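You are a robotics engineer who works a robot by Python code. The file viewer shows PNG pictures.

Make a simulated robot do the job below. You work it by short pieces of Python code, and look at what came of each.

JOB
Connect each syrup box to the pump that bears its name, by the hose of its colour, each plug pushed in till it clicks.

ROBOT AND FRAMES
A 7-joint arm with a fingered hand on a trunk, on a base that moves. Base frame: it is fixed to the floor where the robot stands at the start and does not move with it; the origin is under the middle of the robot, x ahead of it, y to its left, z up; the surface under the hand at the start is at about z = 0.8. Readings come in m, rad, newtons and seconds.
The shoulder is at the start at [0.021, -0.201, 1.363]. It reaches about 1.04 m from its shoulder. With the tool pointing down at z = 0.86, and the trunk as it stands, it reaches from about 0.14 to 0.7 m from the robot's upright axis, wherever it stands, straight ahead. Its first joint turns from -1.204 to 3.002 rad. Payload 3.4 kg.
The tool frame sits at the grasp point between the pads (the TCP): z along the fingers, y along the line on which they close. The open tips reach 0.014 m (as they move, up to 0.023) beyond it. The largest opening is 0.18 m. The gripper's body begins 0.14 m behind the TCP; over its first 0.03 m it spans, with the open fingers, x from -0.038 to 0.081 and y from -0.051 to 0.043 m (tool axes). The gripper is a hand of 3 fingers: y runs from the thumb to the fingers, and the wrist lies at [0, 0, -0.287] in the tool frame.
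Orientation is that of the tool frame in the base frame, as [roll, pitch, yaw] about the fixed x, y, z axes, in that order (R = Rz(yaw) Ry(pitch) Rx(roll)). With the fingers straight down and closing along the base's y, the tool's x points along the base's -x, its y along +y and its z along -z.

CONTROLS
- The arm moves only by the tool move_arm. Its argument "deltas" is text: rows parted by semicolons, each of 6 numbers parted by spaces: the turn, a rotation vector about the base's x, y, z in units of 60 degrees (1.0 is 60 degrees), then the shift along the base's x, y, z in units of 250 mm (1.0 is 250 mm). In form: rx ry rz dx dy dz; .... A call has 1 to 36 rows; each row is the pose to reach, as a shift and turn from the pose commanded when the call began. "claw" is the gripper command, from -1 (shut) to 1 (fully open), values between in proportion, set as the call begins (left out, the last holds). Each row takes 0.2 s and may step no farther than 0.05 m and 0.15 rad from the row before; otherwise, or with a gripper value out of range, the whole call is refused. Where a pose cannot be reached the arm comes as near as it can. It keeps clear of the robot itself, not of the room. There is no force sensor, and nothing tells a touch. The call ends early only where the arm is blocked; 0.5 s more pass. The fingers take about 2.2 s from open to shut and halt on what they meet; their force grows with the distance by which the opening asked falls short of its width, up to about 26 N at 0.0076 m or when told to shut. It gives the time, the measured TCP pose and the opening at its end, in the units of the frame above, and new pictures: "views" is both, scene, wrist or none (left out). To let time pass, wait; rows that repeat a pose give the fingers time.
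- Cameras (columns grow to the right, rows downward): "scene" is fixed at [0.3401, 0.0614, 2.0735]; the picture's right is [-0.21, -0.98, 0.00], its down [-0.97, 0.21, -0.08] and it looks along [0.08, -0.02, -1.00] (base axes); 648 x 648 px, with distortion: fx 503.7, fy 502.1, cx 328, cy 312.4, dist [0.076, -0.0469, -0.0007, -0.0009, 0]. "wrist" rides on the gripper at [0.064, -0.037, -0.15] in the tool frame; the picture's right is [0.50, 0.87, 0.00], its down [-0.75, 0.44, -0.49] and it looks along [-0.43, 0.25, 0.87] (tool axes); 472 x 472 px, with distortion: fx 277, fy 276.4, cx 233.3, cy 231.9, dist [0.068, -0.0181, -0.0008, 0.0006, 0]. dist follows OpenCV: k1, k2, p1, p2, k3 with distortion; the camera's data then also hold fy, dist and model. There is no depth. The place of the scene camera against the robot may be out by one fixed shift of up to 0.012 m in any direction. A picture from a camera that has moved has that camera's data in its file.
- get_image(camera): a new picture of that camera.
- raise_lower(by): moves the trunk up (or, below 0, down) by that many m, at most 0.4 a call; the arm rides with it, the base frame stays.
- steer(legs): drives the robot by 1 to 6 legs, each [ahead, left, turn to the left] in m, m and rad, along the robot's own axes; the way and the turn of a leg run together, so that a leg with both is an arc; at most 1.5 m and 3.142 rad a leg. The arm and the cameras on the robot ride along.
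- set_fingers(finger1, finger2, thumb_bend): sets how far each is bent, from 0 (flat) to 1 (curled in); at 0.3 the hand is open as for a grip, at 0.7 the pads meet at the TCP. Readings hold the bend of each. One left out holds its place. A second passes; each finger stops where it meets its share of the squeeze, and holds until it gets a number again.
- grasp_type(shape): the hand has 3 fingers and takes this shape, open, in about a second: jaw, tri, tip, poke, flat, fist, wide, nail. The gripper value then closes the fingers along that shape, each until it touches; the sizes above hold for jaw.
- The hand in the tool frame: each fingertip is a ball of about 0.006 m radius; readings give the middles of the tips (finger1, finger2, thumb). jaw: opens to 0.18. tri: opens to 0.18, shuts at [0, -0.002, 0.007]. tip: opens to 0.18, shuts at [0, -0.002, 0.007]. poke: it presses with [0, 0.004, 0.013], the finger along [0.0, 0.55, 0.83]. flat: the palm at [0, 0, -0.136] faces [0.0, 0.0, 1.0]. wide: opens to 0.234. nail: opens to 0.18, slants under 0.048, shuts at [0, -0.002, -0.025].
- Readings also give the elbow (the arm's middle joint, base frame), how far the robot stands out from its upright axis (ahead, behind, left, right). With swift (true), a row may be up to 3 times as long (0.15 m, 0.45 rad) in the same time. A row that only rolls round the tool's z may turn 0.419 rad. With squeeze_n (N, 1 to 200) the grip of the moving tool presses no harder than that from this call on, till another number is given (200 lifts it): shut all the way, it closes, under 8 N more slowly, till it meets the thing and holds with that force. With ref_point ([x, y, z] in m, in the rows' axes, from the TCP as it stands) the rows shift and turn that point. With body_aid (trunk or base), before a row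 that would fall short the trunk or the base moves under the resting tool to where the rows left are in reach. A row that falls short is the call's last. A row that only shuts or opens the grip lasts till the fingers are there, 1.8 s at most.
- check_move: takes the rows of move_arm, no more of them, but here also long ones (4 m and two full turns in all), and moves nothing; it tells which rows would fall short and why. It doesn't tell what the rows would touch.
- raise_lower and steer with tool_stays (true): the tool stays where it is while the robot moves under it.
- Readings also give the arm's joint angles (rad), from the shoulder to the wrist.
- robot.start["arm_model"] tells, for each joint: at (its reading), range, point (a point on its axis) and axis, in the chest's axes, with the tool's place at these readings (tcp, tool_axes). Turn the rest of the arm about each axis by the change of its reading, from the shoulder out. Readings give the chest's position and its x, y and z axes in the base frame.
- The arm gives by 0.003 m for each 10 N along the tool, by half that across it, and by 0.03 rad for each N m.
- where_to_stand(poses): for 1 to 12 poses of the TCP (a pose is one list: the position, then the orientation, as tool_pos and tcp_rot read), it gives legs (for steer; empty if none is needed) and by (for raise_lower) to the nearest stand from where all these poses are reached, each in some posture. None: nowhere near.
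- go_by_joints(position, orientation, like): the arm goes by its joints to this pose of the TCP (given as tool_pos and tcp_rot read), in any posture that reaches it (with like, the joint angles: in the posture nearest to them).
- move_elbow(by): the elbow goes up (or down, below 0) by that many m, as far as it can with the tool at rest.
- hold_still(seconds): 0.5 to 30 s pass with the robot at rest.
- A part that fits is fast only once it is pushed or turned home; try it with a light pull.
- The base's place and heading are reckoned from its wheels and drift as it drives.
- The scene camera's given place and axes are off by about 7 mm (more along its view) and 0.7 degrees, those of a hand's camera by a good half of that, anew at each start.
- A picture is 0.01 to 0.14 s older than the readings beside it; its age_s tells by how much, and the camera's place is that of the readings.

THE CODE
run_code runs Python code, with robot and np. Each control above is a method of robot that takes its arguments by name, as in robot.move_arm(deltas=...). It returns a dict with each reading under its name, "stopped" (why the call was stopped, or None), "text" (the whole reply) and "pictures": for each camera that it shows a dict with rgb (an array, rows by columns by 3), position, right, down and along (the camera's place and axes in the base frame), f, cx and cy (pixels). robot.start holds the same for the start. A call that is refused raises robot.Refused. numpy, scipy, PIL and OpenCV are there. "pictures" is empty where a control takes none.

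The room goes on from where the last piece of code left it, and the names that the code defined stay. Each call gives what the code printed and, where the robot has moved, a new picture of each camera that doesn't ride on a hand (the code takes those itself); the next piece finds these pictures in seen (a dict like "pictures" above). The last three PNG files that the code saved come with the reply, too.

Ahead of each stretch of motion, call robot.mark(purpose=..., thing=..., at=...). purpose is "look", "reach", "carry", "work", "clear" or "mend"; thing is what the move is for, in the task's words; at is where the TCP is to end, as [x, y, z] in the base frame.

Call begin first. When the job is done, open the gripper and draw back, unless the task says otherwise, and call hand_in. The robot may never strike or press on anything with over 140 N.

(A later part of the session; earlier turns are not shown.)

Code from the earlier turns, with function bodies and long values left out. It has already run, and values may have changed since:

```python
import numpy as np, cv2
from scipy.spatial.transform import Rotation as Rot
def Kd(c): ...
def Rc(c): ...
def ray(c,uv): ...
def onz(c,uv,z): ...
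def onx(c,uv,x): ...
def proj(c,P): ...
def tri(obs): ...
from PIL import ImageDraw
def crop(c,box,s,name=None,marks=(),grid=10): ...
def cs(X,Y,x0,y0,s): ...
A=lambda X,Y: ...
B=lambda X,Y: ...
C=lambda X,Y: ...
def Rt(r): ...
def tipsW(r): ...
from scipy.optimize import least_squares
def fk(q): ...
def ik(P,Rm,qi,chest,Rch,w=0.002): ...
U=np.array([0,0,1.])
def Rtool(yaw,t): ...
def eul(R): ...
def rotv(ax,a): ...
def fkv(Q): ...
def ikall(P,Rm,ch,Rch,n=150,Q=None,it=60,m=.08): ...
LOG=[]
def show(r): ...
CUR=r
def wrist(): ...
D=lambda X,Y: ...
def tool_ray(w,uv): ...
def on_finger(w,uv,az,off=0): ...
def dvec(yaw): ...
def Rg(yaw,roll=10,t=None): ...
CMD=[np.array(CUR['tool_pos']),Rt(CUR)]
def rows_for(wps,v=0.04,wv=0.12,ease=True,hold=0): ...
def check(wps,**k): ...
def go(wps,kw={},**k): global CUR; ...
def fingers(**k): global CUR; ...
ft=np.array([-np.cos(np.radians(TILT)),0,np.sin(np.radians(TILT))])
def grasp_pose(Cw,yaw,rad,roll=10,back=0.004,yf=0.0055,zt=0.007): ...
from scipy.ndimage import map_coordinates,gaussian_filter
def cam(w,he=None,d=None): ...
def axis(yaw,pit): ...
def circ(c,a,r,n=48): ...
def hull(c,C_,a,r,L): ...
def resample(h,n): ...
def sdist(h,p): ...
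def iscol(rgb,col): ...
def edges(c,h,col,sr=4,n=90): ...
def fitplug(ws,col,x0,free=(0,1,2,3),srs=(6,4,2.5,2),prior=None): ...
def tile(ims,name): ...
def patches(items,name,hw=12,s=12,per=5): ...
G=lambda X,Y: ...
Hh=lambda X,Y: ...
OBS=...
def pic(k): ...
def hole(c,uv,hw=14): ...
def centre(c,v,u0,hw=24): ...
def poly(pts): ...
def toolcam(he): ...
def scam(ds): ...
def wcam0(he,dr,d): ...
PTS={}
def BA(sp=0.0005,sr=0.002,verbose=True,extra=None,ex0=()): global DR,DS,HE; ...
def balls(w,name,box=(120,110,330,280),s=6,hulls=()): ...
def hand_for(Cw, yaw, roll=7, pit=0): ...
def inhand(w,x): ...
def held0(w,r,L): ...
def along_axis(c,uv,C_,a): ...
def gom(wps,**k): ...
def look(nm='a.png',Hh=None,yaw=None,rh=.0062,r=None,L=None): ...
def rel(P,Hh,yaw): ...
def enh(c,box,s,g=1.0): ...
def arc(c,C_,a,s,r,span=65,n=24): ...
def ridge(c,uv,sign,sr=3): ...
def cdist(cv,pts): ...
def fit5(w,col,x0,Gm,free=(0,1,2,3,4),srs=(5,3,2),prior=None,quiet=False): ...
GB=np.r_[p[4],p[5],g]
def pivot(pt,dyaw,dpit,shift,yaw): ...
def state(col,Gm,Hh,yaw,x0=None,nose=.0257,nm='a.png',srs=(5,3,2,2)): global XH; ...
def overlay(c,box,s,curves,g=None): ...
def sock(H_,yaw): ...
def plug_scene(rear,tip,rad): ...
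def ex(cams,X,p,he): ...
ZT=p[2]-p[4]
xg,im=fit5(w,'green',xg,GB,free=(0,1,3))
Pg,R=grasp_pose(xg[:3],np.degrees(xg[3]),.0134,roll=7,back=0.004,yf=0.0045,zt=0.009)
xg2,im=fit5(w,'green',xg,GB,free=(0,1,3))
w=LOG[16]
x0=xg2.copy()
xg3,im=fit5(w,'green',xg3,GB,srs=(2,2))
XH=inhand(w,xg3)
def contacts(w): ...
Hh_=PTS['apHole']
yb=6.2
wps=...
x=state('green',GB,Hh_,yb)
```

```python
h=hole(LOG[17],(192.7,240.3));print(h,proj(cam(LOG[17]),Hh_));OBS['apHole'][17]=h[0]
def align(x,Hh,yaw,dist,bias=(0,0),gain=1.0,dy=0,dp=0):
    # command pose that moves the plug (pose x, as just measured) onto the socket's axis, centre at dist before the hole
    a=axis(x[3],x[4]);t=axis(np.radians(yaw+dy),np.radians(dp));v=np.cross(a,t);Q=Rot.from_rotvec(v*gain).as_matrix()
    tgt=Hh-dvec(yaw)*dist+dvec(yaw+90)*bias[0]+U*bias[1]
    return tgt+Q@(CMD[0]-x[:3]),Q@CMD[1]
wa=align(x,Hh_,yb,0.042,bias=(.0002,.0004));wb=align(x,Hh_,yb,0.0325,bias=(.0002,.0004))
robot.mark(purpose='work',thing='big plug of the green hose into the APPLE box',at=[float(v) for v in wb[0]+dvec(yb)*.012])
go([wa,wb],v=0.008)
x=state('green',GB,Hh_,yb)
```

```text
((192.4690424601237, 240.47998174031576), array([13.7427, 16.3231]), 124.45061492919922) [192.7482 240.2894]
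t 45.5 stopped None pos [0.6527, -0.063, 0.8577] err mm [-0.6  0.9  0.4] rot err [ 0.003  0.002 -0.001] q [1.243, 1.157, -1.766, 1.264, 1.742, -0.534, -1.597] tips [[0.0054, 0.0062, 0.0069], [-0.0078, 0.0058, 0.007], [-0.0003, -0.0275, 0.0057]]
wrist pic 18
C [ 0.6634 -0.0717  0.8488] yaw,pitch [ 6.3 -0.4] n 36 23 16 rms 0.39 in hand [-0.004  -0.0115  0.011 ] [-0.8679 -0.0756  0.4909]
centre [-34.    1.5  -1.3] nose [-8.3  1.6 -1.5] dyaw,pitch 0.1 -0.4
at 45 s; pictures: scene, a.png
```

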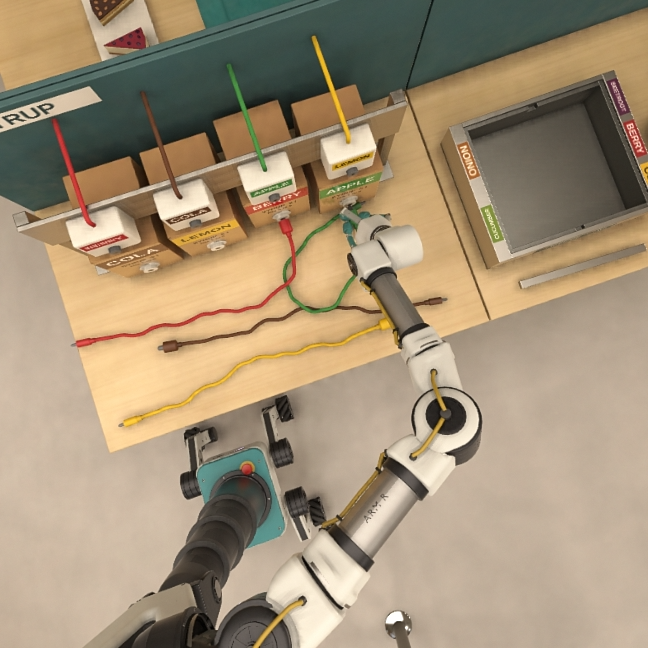

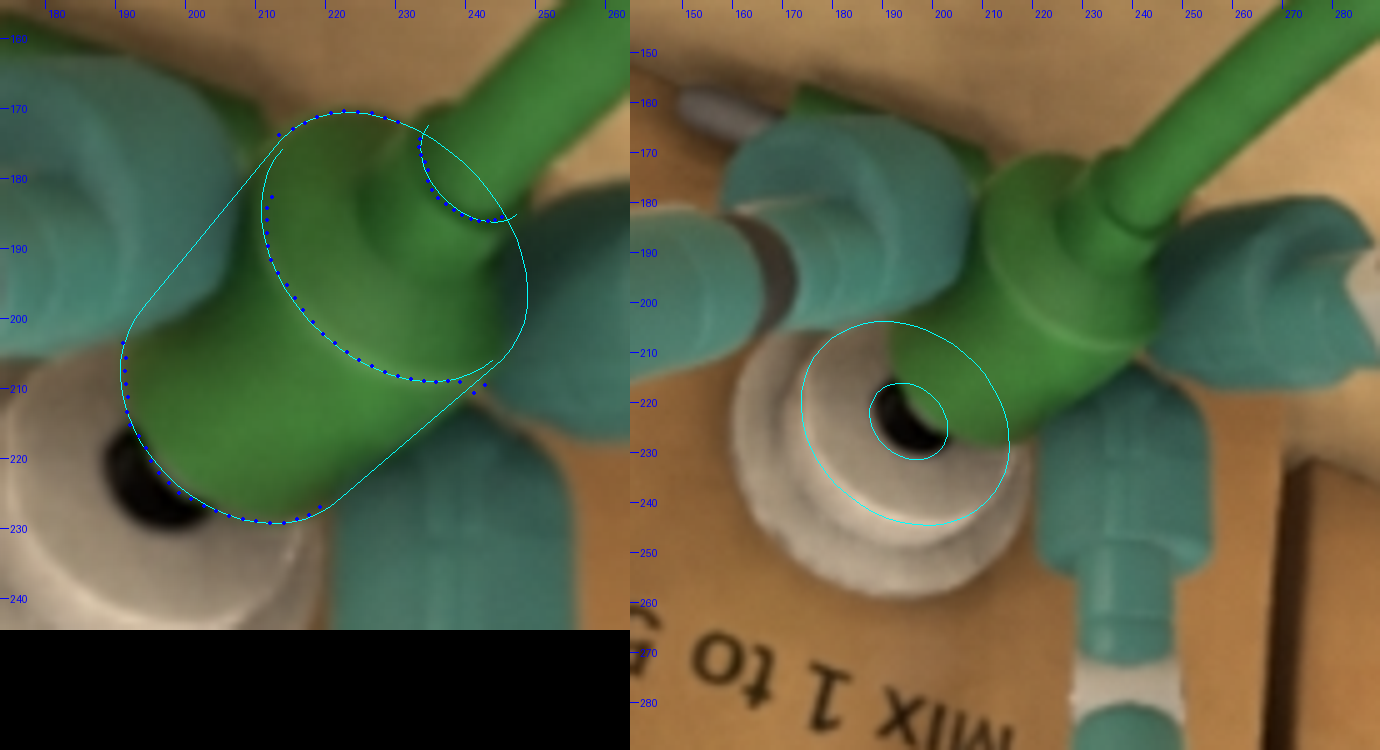

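```python
def rimpts(c,H_,a,s0,s1,r,sr=3,n=70):
    h=hull(c,H_+a*(s0+s1)/2,a,r,s1-s0);P_,N_=resample(h,n);img=c['rgb'].astype(float);t=np.arange(-sr-2,sr+2.01,.25);out=[]
    for pi,ni in zip(P_,N_):
        q=pi+t[:,None]*ni
        if q.min()<0 or q.max()>471: continue
        pr=np.stack([map_coordinates(img[...,k],[q[:,1],q[:,0]],order=1) for k in range(3)],1)
        if any(iscol(pr,cl).any() for cl in('teal','green','red','yellow')): continue
        f=pr[:,2];g=-np.gradient(f) if r>.02 else np.gradient(f)
        i=g[8:-8].argmax()+8
        if g[i]<1.2 or i in(8,len(g)-9): continue
        k=slice(i-6,i+7);gg=np.clip(g[k],0,None)**2;out.append(pi+ni*(gg@t[k]/gg.sum()))
    return np.array(out).reshape(-1,2)
def sockfix(w,H_,yaw,SM,quiet=False):
    c=cam(w);a=dvec(yaw);M=Rc(c);Hn=H_.copy()
    for sr in(3.5,2):
        e=rimpts(c,Hn,a,*SM,sr=sr)
        if len(e)<8: print('socket rim not found');return H_
        s=least_squares(lambda y:np.r_[sdist(hull(c,H_+M[:,:2]@y+a*(SM[0]+SM[1])/2,a,SM[2],SM[1]-SM[0]),e),y/.002*.4],[0,0],x_scale=.001,loss='soft_l1',f_scale=.4);Hn=H_+M[:,:2]@s.x
    if not quiet: print('socket shift',rel(Hn,H_,yaw),'n',len(e),'rms',np.sqrt(np.mean(s.fun**2)).round(2))
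    return Hn
def holefix(w,H_,uv):
    c=cam(w);o,v=ray(c,uv);return o+v*((H_-o)@v)
dat=[]
for k,n,yw in((4,'beHole',8),(17,'apHole',6.2),(2,'apHole',6.2),(0,'beHole',8)):
    c=cam(LOG[k]);H_=holefix(LOG[k],PTS[n],OBS[n][k]);dat.append((c,H_,dvec(yw),rimpts(c,H_,dvec(yw),.010,.013,.0237)))
s=least_squares(lambda g:np.concatenate([sdist(hull(c,H_+a*(g[0]+g[1])/2,a,g[2],g[1]-g[0]),e) for c,H_,a,e in dat]),[.010,.013,.0237],x_scale=.001,loss='soft_l1',f_scale=.3);SMB=s.x;print(SMB,np.sqrt(np.mean(s.fun**2)),[len(d[3]) for d in dat])
xr=None
for k in range(4,13):
    w=LOG[k];H_=sockfix(w,PTS['beHole'],8,SMB,True)
    x0={4:[0.6331,0.0862,0.8519,7.3,-1.1],5:[0.6683,0.096,0.8508,8.8,.8],6:[0.6695,0.0954,0.8495,11,3.6],7:[0.6732,0.0958,0.8493,9.5,1.7],8:[0.6754,0.0975,0.849,9.9,2.3],9:[0.675,0.0964,0.8492,10.1,1.7],10:[0.6745,0.0977,0.852,6.2,-1.8],11:[0.6732,0.098,0.8521,5.9,-3],12:[0.6738,0.0965,0.8508,8.7,.7]}[k]
    xr,_=fit5(w,'red',[*x0[:3],*np.radians(x0[3:])],GB,srs=(2.5,2),quiet=True);print(k,rel(xr[:3],H_,8),rel(xr[:3]+axis(*xr[3:5])*.0257,H_,8))
Hn=sockfix(LOG[18],Hh_,yb,SMB);print(rel(x[:3],Hn,yb))
```

```text
[0.0089 0.0123 0.0239] 0.783018873799827 [54, 60, 56, 70]
4 [-63.6  -4.7   2.4] [-37.9  -5.    1.9]
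5 [-27.5  -0.5   0.8] [-1.8 -0.1  1.1]
6 [-26.2  -1.4  -0.4] [-0.6 -0.1  1.2]
7 [-22.   -0.6   0.5] [3.7 0.1 1.2]
8 [-19.8  -0.6  -0.6] [5.8 0.2 0.4]
9 [-20.4  -0.9  -0.1] [5.2 0.1 0.6]
10 [-21.1   1.2   2.5] [4.6 0.3 1.7]
11 [-21.8   1.2   3. ] [3.8 0.3 1.6]
12 [-21.8  -0.5   1.1] [ 3.9 -0.2  1.4]
socket shift [-0.8  0.6 -0.7] n 39 rms 0.37
[-33.3   0.9  -0.6]
at 45 s; pictures: none, as the robot has not moved
```

```python
def state(col,Gm,Hh,yaw,x0=None,nose=.0257,nm='a.png',srs=(5,3,2,2),SM=None):
    global XH,HN
    w=wrist()
    if x0 is None:
        c=w['P']+w['R']@XH[0];a=w['R']@XH[1];x0=[*c,np.arctan2(a[1],a[0]),np.arcsin(a[2])]
    x,im=fit5(w,col,x0,Gm,srs=srs);XH=inhand(w,x)
    SM=SM if SM is not None else (SMB if Gm[0]>.011 else globals().get('SMP'))
    HN=sockfix(w,Hh,yaw,SM) if SM is not None else Hh
    lag=CMD[0]-w['P']
    print('  centre',rel(x[:3],HN,yaw),'nose',rel(x[:3]+axis(x[3],x[4])*nose,HN,yaw),'dyaw,pitch',(np.degrees(x[3])-yaw).round(1),np.degrees(x[4]).round(1),'lag',rel(CMD[0],w['P'],yaw))
    c=cam(w);im2=crop(c,(140,140,290,290),5);d=ImageDraw.Draw(im2)
    for r_ in((.0062,.0168) if Gm[0]>.011 else (.0042,.0115)):
        uv=proj(c,circ(HN,dvec(yaw),r_));d.line([((q[0]-139.5)*5,(q[1]-139.5)*5) for q in np.r_[uv,uv[:1]]],fill=(0,255,255))
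    tile([im,im2],nm);return x
P1=CMD[0]+dvec(yb)*0.003-dvec(yb+90)*0.0009+U*0.0013
go([(P1,CMD[1]),(P1+dvec(yb)*0.007,CMD[1])],v=0.003,ease=False)
x=state('green',GB,Hh_,yb)
go([(CMD[0]+dvec(yb)*0.004,CMD[1])],v=0.003,ease=False)
x=state('green',GB,Hh_,yb,nm='b.png')
```

```text
t 46.6 stopped None pos [0.6612, -0.0636, 0.8588] err mm [-2.1  0.1  0.2] rot err [ 0.001  0.003 -0.004] q [1.241, 1.134, -1.751, 1.223, 1.763, -0.552, -1.623] tips [[0.0058, 0.0062, 0.0064], [-0.0081, 0.0047, 0.0064], [-0.0003, -0.0275, 0.0057]]
wrist pic 19
C [ 0.672  -0.0723  0.8497] yaw,pitch [6.6 1.4] n 31 23 16 rms 0.35 in hand [-0.004  -0.0115  0.0112] [-0.8833 -0.0634  0.4644]
socket shift [-0.4  0.4 -0.3] n 34 rms 0.41
  centre [-25.1  -0.4  -0.1] nose [ 0.5 -0.2  0.5] dyaw,pitch 0.4 1.4 lag [ 2.1 -0.3 -0.2]
t 47.3 stopped None pos [0.6653, -0.063, 0.8592] err mm [-2.   0.3  0.6] rot err [ 0.002  0.003 -0.003] q [1.236, 1.121, -1.742, 1.199, 1.777, -0.559, -1.639] tips [[0.0058, 0.0062, 0.0064], [-0.0081, 0.0047, 0.0064], [-0.0003, -0.0275, 0.0057]]
wrist pic 20
C [ 0.6749 -0.0722  0.8507] yaw,pitch [7.1 1.3] n 29 23 16 rms 0.48 in hand [-0.0032 -0.0117  0.01  ] [-0.8824 -0.0566  0.4671]
socket shift [-0.2  0.8  0.3] n 31 rms 0.22
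  centre [-22.5  -0.9   0.3] nose [ 3.2 -0.5  0.9] dyaw,pitch 0.9 1.3 lag [ 1.9 -0.5 -0.6]
at 47 s; pictures: scene, a.png, b.png
```

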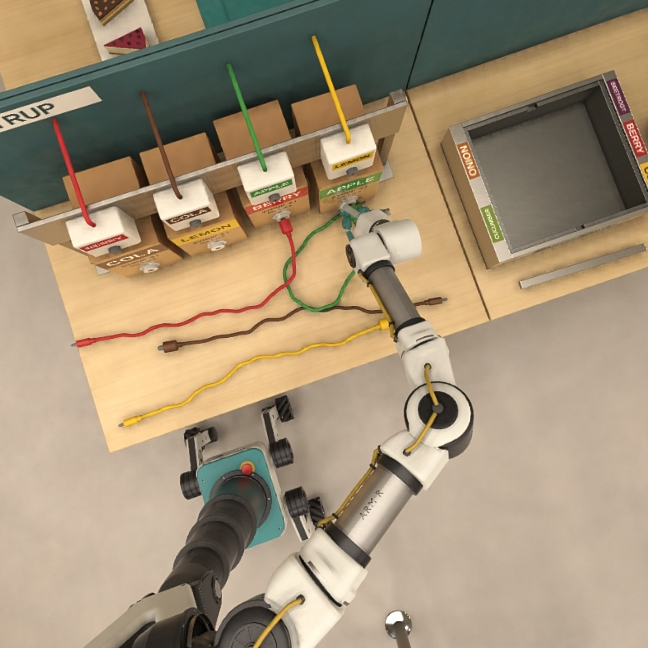

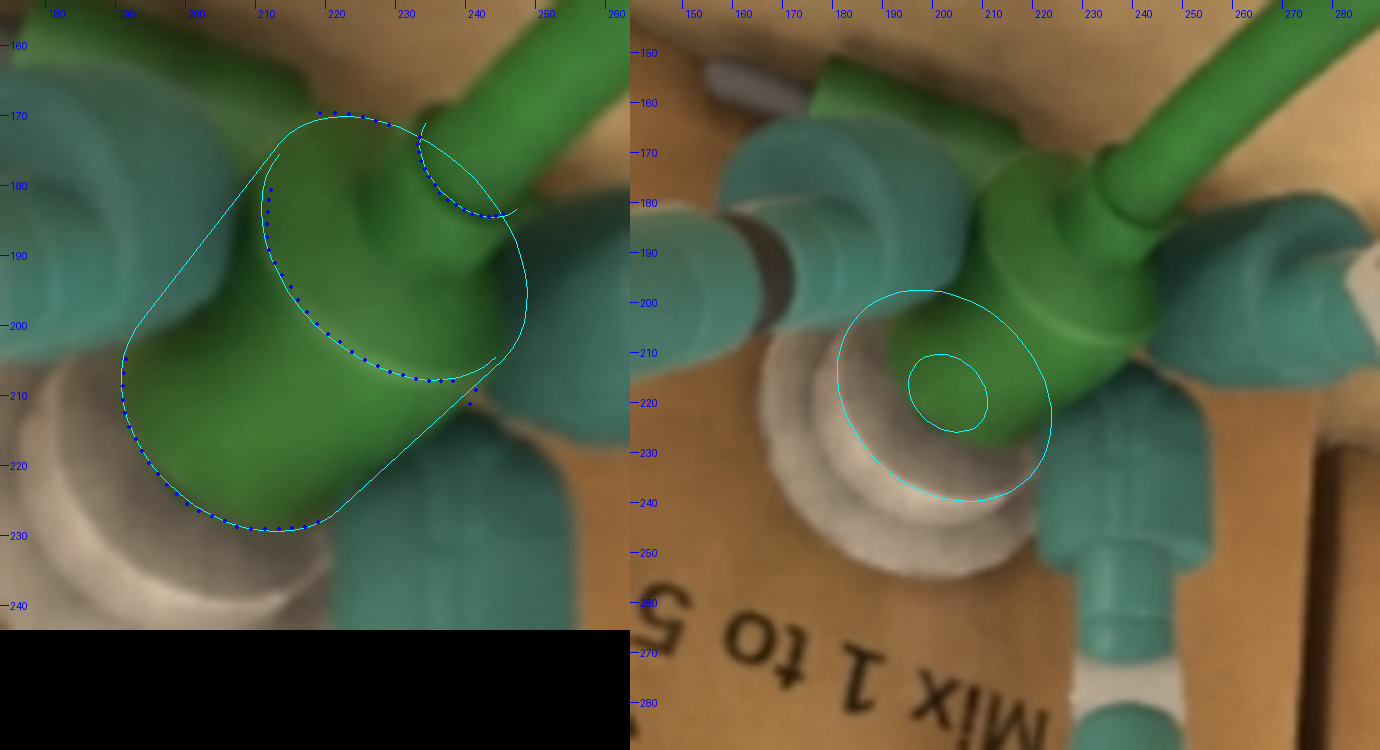

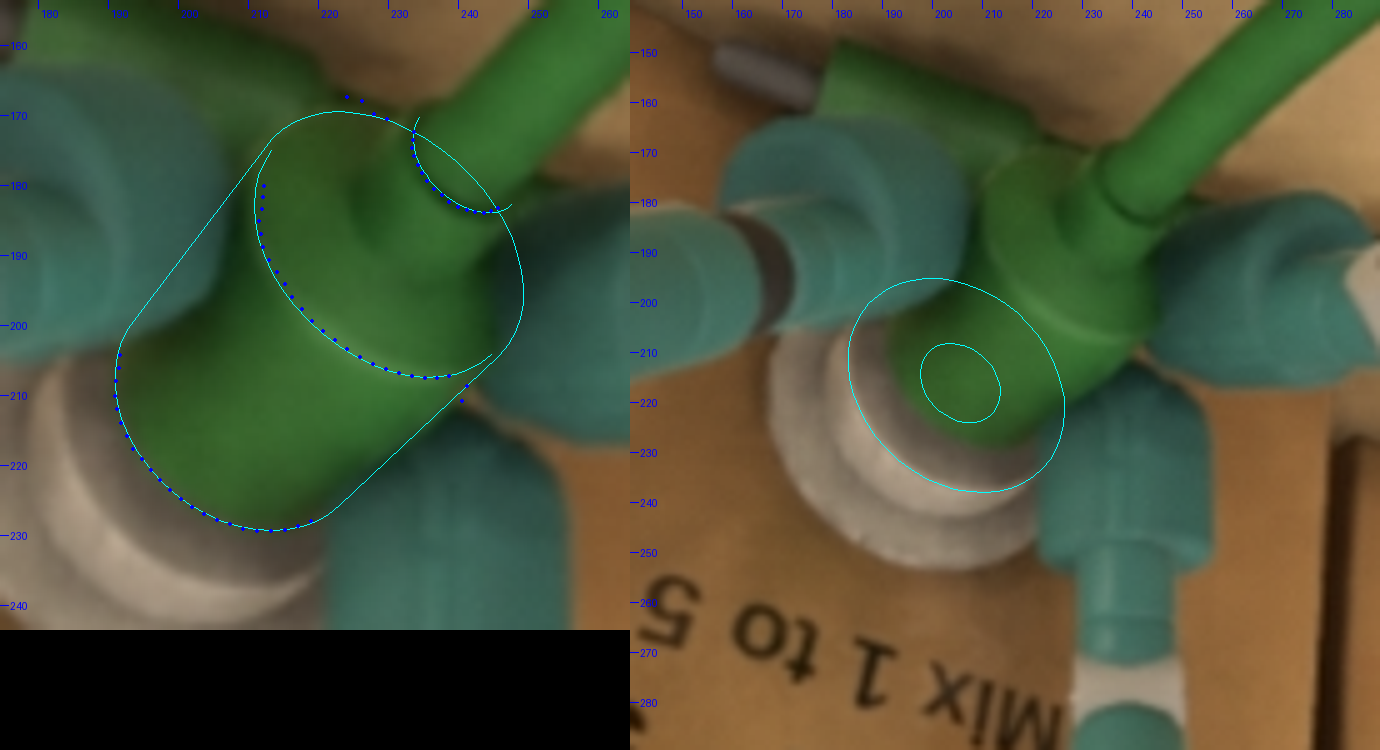

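```python
go([(CMD[0]+dvec(yb)*0.005+dvec(yb+90)*0.0004,CMD[1])],v=0.003,ease=False)
x=state('green',GB,Hh_,yb,nm='b.png',srs=(3,2,2))
```

```text
t 48.0 stopped None pos [0.6674, -0.0632, 0.8592] err mm [-4.8 -0.9  0.6] rot err [ 0.     0.008 -0.003] q [1.234, 1.108, -1.735, 1.182, 1.782, -0.569, -1.648] tips [[0.0058, 0.0062, 0.0064], [-0.0075, 0.0055, 0.0068], [-0.0003, -0.0275, 0.0057]]
wrist pic 21
C [ 0.6737 -0.0736  0.8525] yaw,pitch [ 7.8 -0.1] n 27 23 16 rms 0.57 in hand [-0.0011 -0.0121  0.0067] [-0.8728 -0.0468  0.4859]
socket shift [-0.2  0.6  0.1] n 31 rms 0.25
  centre [-23.8  -2.    2.2] nose [ 1.8 -1.3  2.1] dyaw,pitch 1.6 -0.1 lag [ 4.9  0.3 -0.6]
at 48 s; pictures: scene, b.png
```

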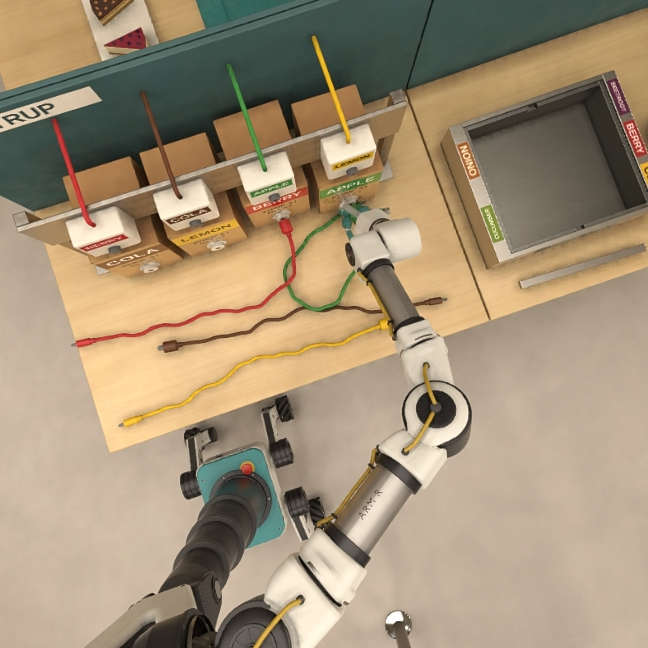

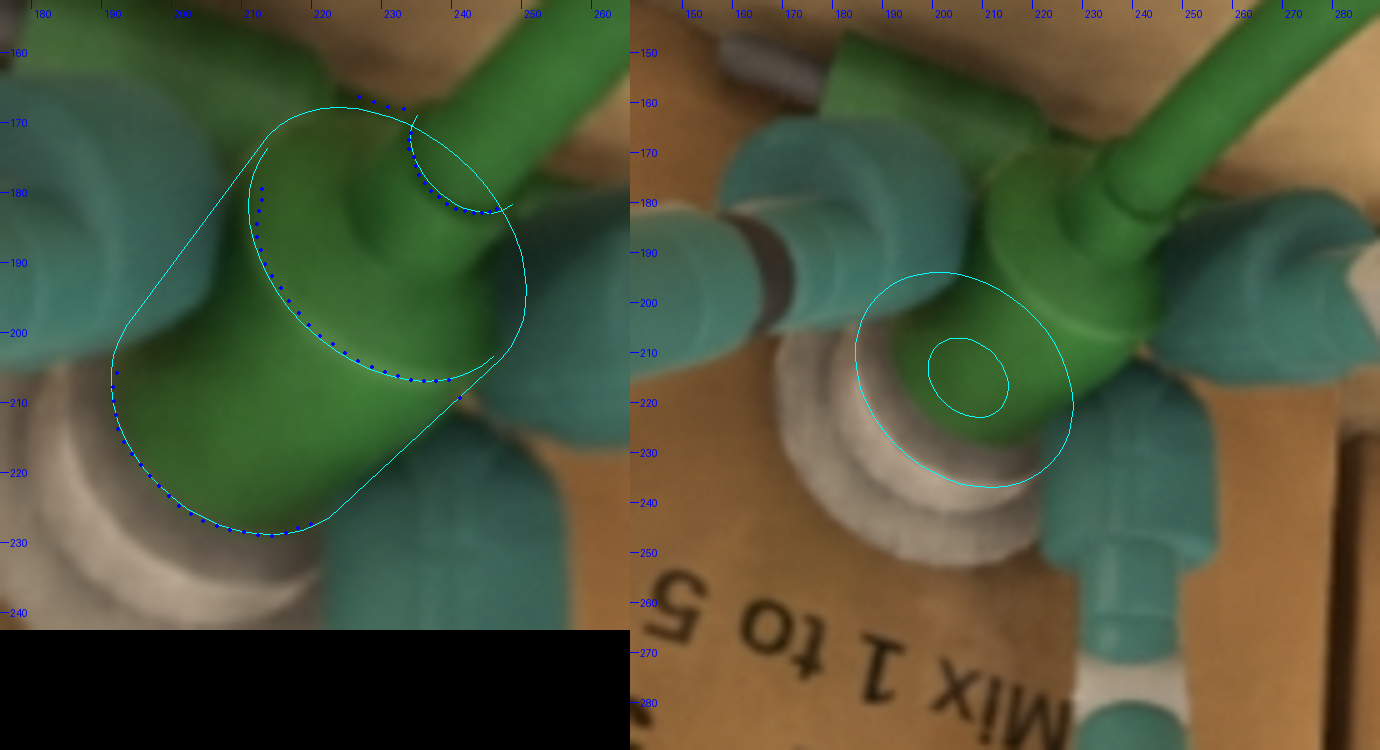

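```python
print(CUR['chest position'])
XH=inhand(LOG[19],np.array([0.672,-0.0723,0.8497,np.radians(6.6),np.radians(1.4)]))
go([(CMD[0]+dvec(yb)*0.005,CMD[1])],v=0.0025,ease=False,hold=1)
x=state('green',GB,Hh_,yb,nm='b.png',srs=(3,2,1.5));print(CUR['chest position'],CUR['robot x, y, heading'])
```

```text
[-0.0562, 0.416, 1.3592]
t 48.8 stopped None pos [0.67, -0.0634, 0.8589] err mm [-7.2 -1.6  0.3] rot err [-0.001  0.01  -0.006] q [1.234, 1.096, -1.73, 1.159, 1.791, -0.581, -1.655] tips [[0.007, 0.0069, 0.0085], [-0.0068, 0.0062, 0.0064], [-0.0001, -0.027, 0.0057]]
wrist pic 22
C [ 0.6806 -0.071   0.8482] yaw,pitch [7.6 2.2] n 25 23 16 rms 0.35 in hand [-0.0033 -0.0106  0.0127] [-0.8932 -0.0418  0.4476]
socket shift [-0.4  0.7 -0. ] n 30 rms 0.2
  centre [-16.5  -0.3  -1.9] nose [ 9.2  0.3 -0.9] dyaw,pitch 1.4 2.2 lag [ 7.3  0.8 -0.3]
[-0.0572, 0.4161, 1.3598] [-0.0608, 0.4257, 0.118]
at 49 s; pictures: scene, b.png
```

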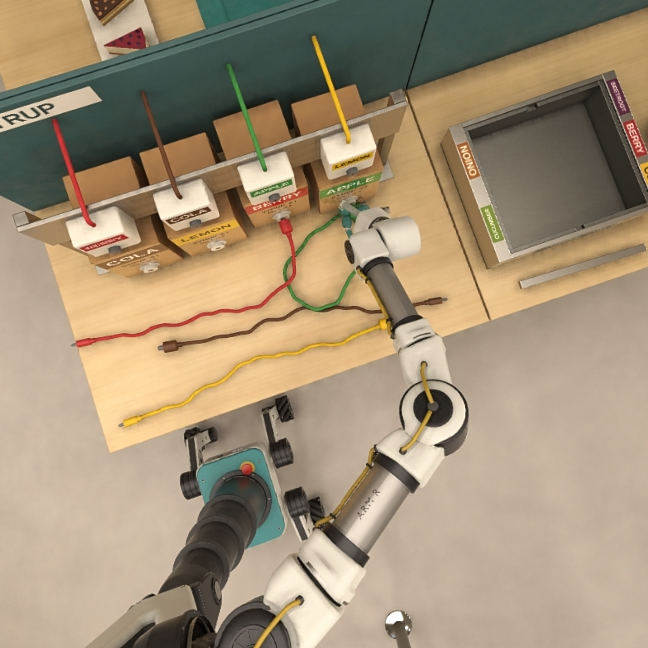

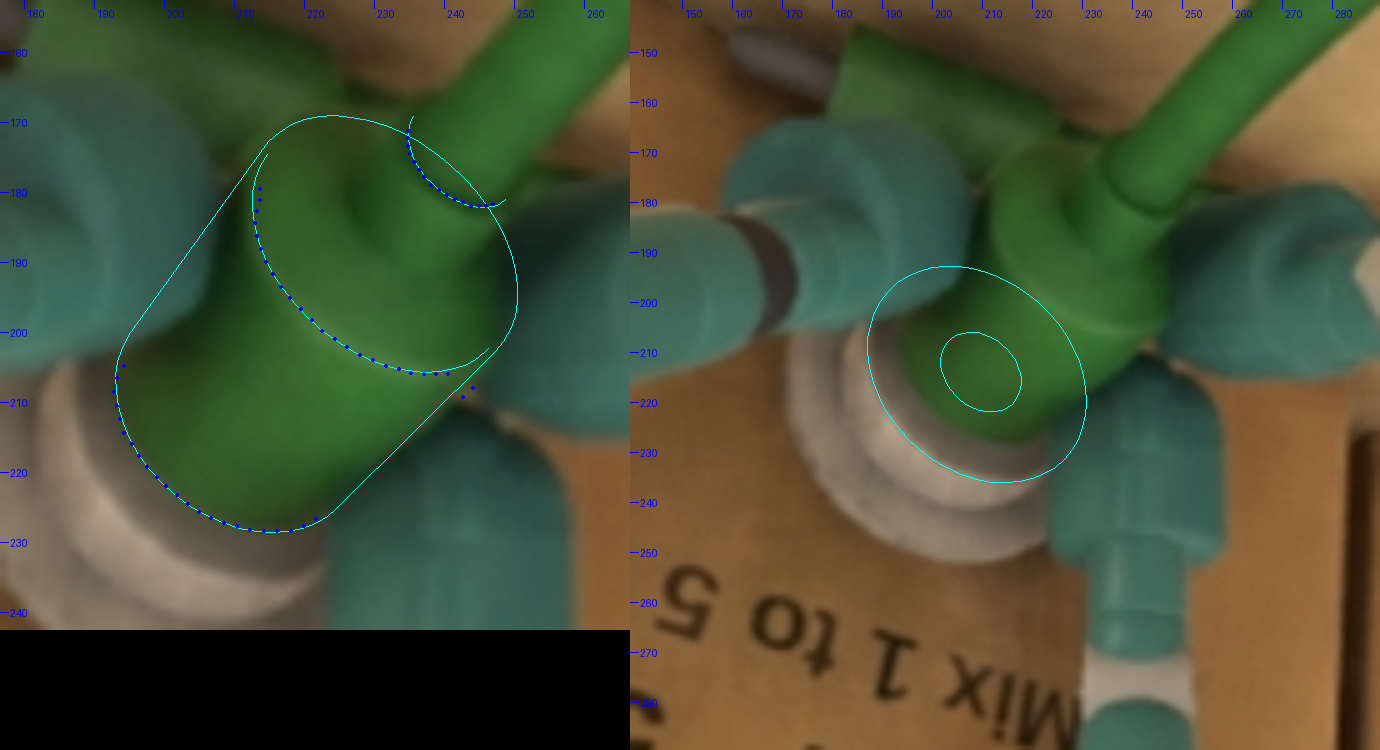

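```python
def seated(w,col,Gm,Hh,yaw,x0,nose=.0257,up=.001,SM=None):
    H_=sockfix(w,Hh,yaw,SMB if SM is None else SM,True)
    pr=lambda z:(rel_(z[:3]+axis(z[3],z[4])*nose,H_,yaw)[1:]-[0,up])/.00003
    x,im=fit5(w,col,x0,Gm,srs=(3,2,1.5),prior=pr,quiet=True);return x,H_,im
def rel_(P,Hh,yaw): d=P-Hh;return np.array([d@dvec(yaw),d@dvec(yaw+90),d[2]])
X0={5:[0.6683,0.096,0.8508,8.8,.8],6:[0.6695,0.0954,0.8495,11,3.6],7:[0.6732,0.0958,0.8493,9.5,1.7],8:[0.6754,0.0975,0.849,9.9,2.3],9:[0.675,0.0964,0.8492,10.1,1.7],10:[0.6745,0.0977,0.852,6.2,-1.8],11:[0.6732,0.098,0.8521,5.9,-3],12:[0.6738,0.0965,0.8508,8.7,.7],
19:[0.672,-0.0723,0.8497,6.6,1.4],20:[0.6749,-0.0722,0.8507,7.1,1.3],21:[0.6737,-0.0736,0.8525,7.8,0],22:[0.6806,-0.071,0.8482,7.6,2.2]}
for k,x0 in X0.items():
    a_=('red',GB,PTS['beHole'],8) if k<13 else ('green',GB,Hh_,yb)
    xs,H_,_=seated(LOG[k],*a_,[*x0[:3],*np.radians(x0[3:])]);print(k,rel(xs[:3],H_,a_[3]),np.degrees(xs[3:]).round(1),rel(H_,a_[2],a_[3]))
tile([enh(LOG[k],(160,175,245,265),7,.8) for k in(20,21,22)],'a.png')
crop(seen['scene'],(325,185,385,245),14,'b.png')
```

```text
5 [-27.3  -0.4   0.6] [8.9 0.8] [-0.   0.6  0.3]
6 [-26.   -1.4  -0.7] [11.1  3.7] [-0.2  0.9  0.2]
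7 [-21.8  -0.6   0.2] [9.3 1.7] [-0.6 -0.1 -0.8]
8 [-20.5  -0.8   0.1] [9.7 2.1] [-0.4  1.4 -0.1]
9 [-20.9  -0.9   0.3] [10.1  1.5] [-0.4  0.5 -0.3]
10 [-20.4   1.1   1.8] [ 5.6 -1.8] [-0.1 -0.1 -0.1]
11 [-21.1   1.2   2.3] [ 5.4 -2.9] [-0.5  0.3 -0.6]
12 [-21.4  -0.4   0.7] [8.9 0.7] [-0.1  0.5 -0. ]
19 [-25.7  -0.4   0.4] [7.1 1.4] [-0.4  0.4 -0.3]
20 [-22.2  -0.6   0.3] [7.6 1.6] [-0.2  0.8  0.3]
21 [-20.5  -0.7   0.2] [7.7 1.8] [-0.2  0.6  0.1]
22 [-19.8  -1.2   0.5] [8.8 1.1] [-0.4  0.7 -0. ]
at 49 s; pictures: a.png, b.png
```

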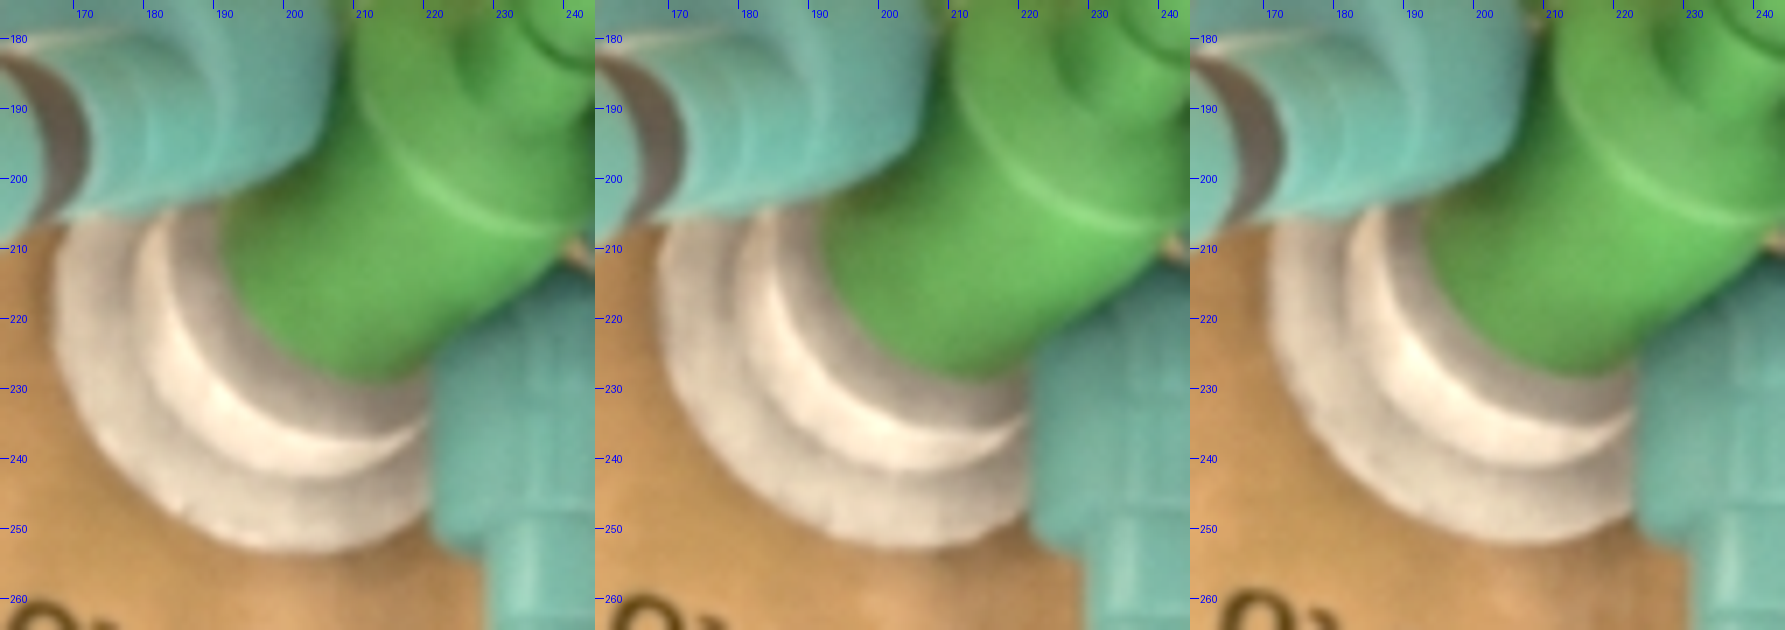

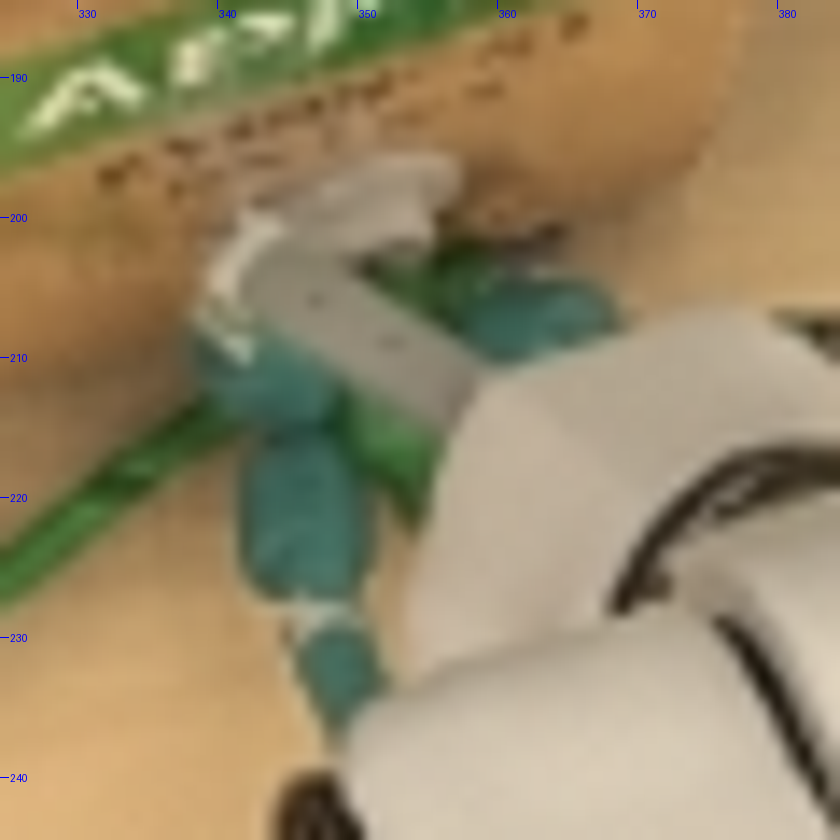

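```python
go([(CMD[0]-dvec(yb)*0.0145,CMD[1])],v=0.004,ease=False,hold=1)
XH=inhand(LOG[18],np.array([0.6634,-0.0717,0.8488,np.radians(6.3),0]))
x=state('green',GB,Hh_,yb,nm='b.png',srs=(4,3,2,1.5))
xs,H_,im=seated(LOG[-1],'green',GB,Hh_,yb,x);print('seated',rel(xs[:3],H_,yb),np.degrees(xs[3:]),CUR['chest position'])
```

```text
t 50.0 stopped None pos [0.6657, -0.0622, 0.859] err mm [2.9 1.2 0.4] rot err [ 0.    -0.001 -0.001] q [1.229, 1.127, -1.731, 1.211, 1.761, -0.555, -1.632] tips [[0.0055, 0.0061, 0.007], [-0.0083, 0.0051, 0.0062], [0.0001, -0.0285, 0.0055]]
wrist pic 23
C [ 0.6804 -0.0697  0.8476] yaw,pitch [6. 2.] n 24 24 16 rms 0.38 in hand [-0.0063 -0.0114  0.0153] [-0.8865 -0.0764  0.4565]
socket shift [-1.   1.2 -0.7] n 30 rms 0.23
  centre [-15.9   0.5  -1.9] nose [ 9.8  0.4 -1. ] dyaw,pitch -0.2 2.0 lag [-3.1 -0.8 -0.4]
seated [-19.5  -0.4   0.7] [7.1444 0.7071] [-0.0536, 0.4168, 1.3603]
at 50 s; pictures: scene, b.png
```

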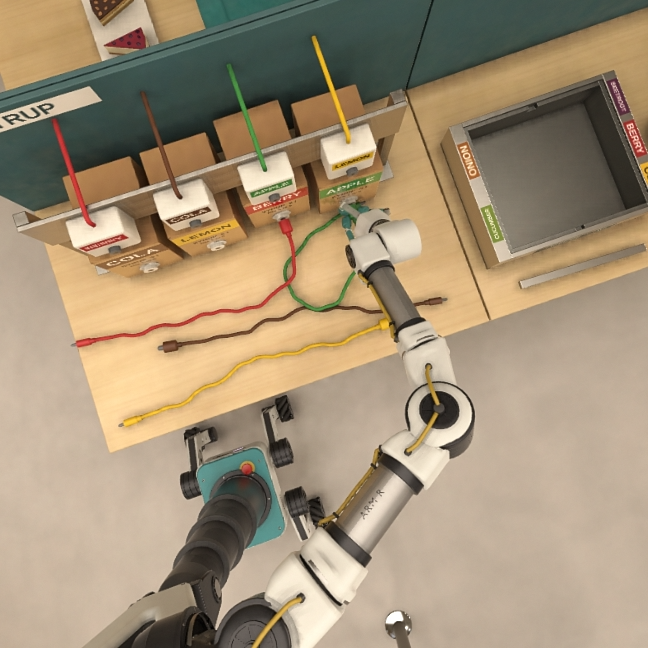

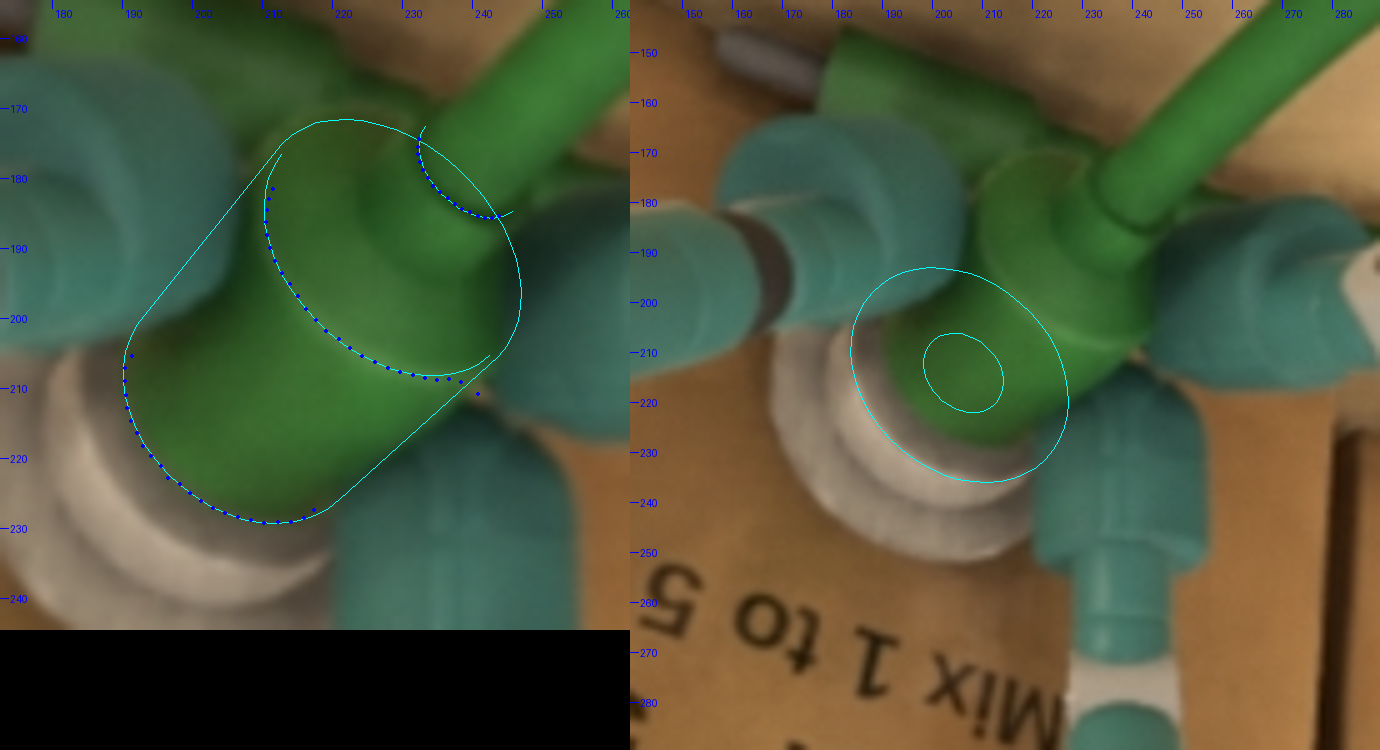

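```python
go([(CMD[0]+dvec(yb)*0.0215+dvec(yb+90)*0.0005,CMD[1])],v=0.004,ease=True,hold=1)
XH=inhand(LOG[22],np.array([0.6775,-0.0722,0.8505,np.radians(8),np.radians(1.2)]))
x=state('green',GB,Hh_,yb,nm='b.png',srs=(4,3,2,1.5))
xs,H_,im=seated(LOG[-1],'green',GB,Hh_,yb,x);print('seated',rel(xs[:3],H_,yb),np.degrees(xs[3:]),CUR['chest position'],CUR['robot x, y, heading'])
xb,_=fitplug([LOG[13],LOG[14]],'brown',[0.443,0.437,ZT+.0134,np.radians(86),0,GB[0],GB[1]],free=(0,1,2,3))
a=axis(xb[3],0);overlay(cam(LOG[14]),(275,0,395,115),8,[circ(xb[:3]-a*.015,a,.0133),circ(xb[:3]+a*.015,a,.0133),circ(xb[:3]+a*.015,a,.0055),circ(xb[:3]+a*.027,a,.0055),circ(xb[:3]+a*.031,a,.003)]).save('a.png')
```

```text
t 52.0 stopped None pos [0.6764, -0.0617, 0.8604] err mm [-7.7 -1.1  1.8] rot err [-0.002  0.015 -0.01 ] q [1.222, 1.072, -1.702, 1.121, 1.794, -0.602, -1.67] tips [[0.0079, 0.0075, 0.0081], [-0.0038, 0.0056, 0.0059], [0.0002, -0.027, 0.006]]
wrist pic 24
C [ 0.6819 -0.0709  0.8516] yaw,pitch [7.  1.5] n 25 24 16 rms 0.33 in hand [ 0.0003 -0.011   0.0085] [-0.8895 -0.0501  0.4541]
socket shift [0.2 1.4 1.4] n 28 rms 0.4
  centre [-15.8  -1.1   0.1] nose [ 9.9 -0.7  0.8] dyaw,pitch 0.8 1.5 lag [ 7.8  0.3 -1.8]
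seated [-15.6  -0.7   0.1] [7.7649 1.8996] [-0.0575, 0.4179, 1.3599] [-0.0608, 0.4256, 0.118]
brown C [0.442  0.4348 0.8157] yaw,pitch [90.1  0. ] r,L [0.0134 0.0299] n [65, 44] rms 0.68
at 52 s; pictures: scene, b.png, fit.png, a.png
```

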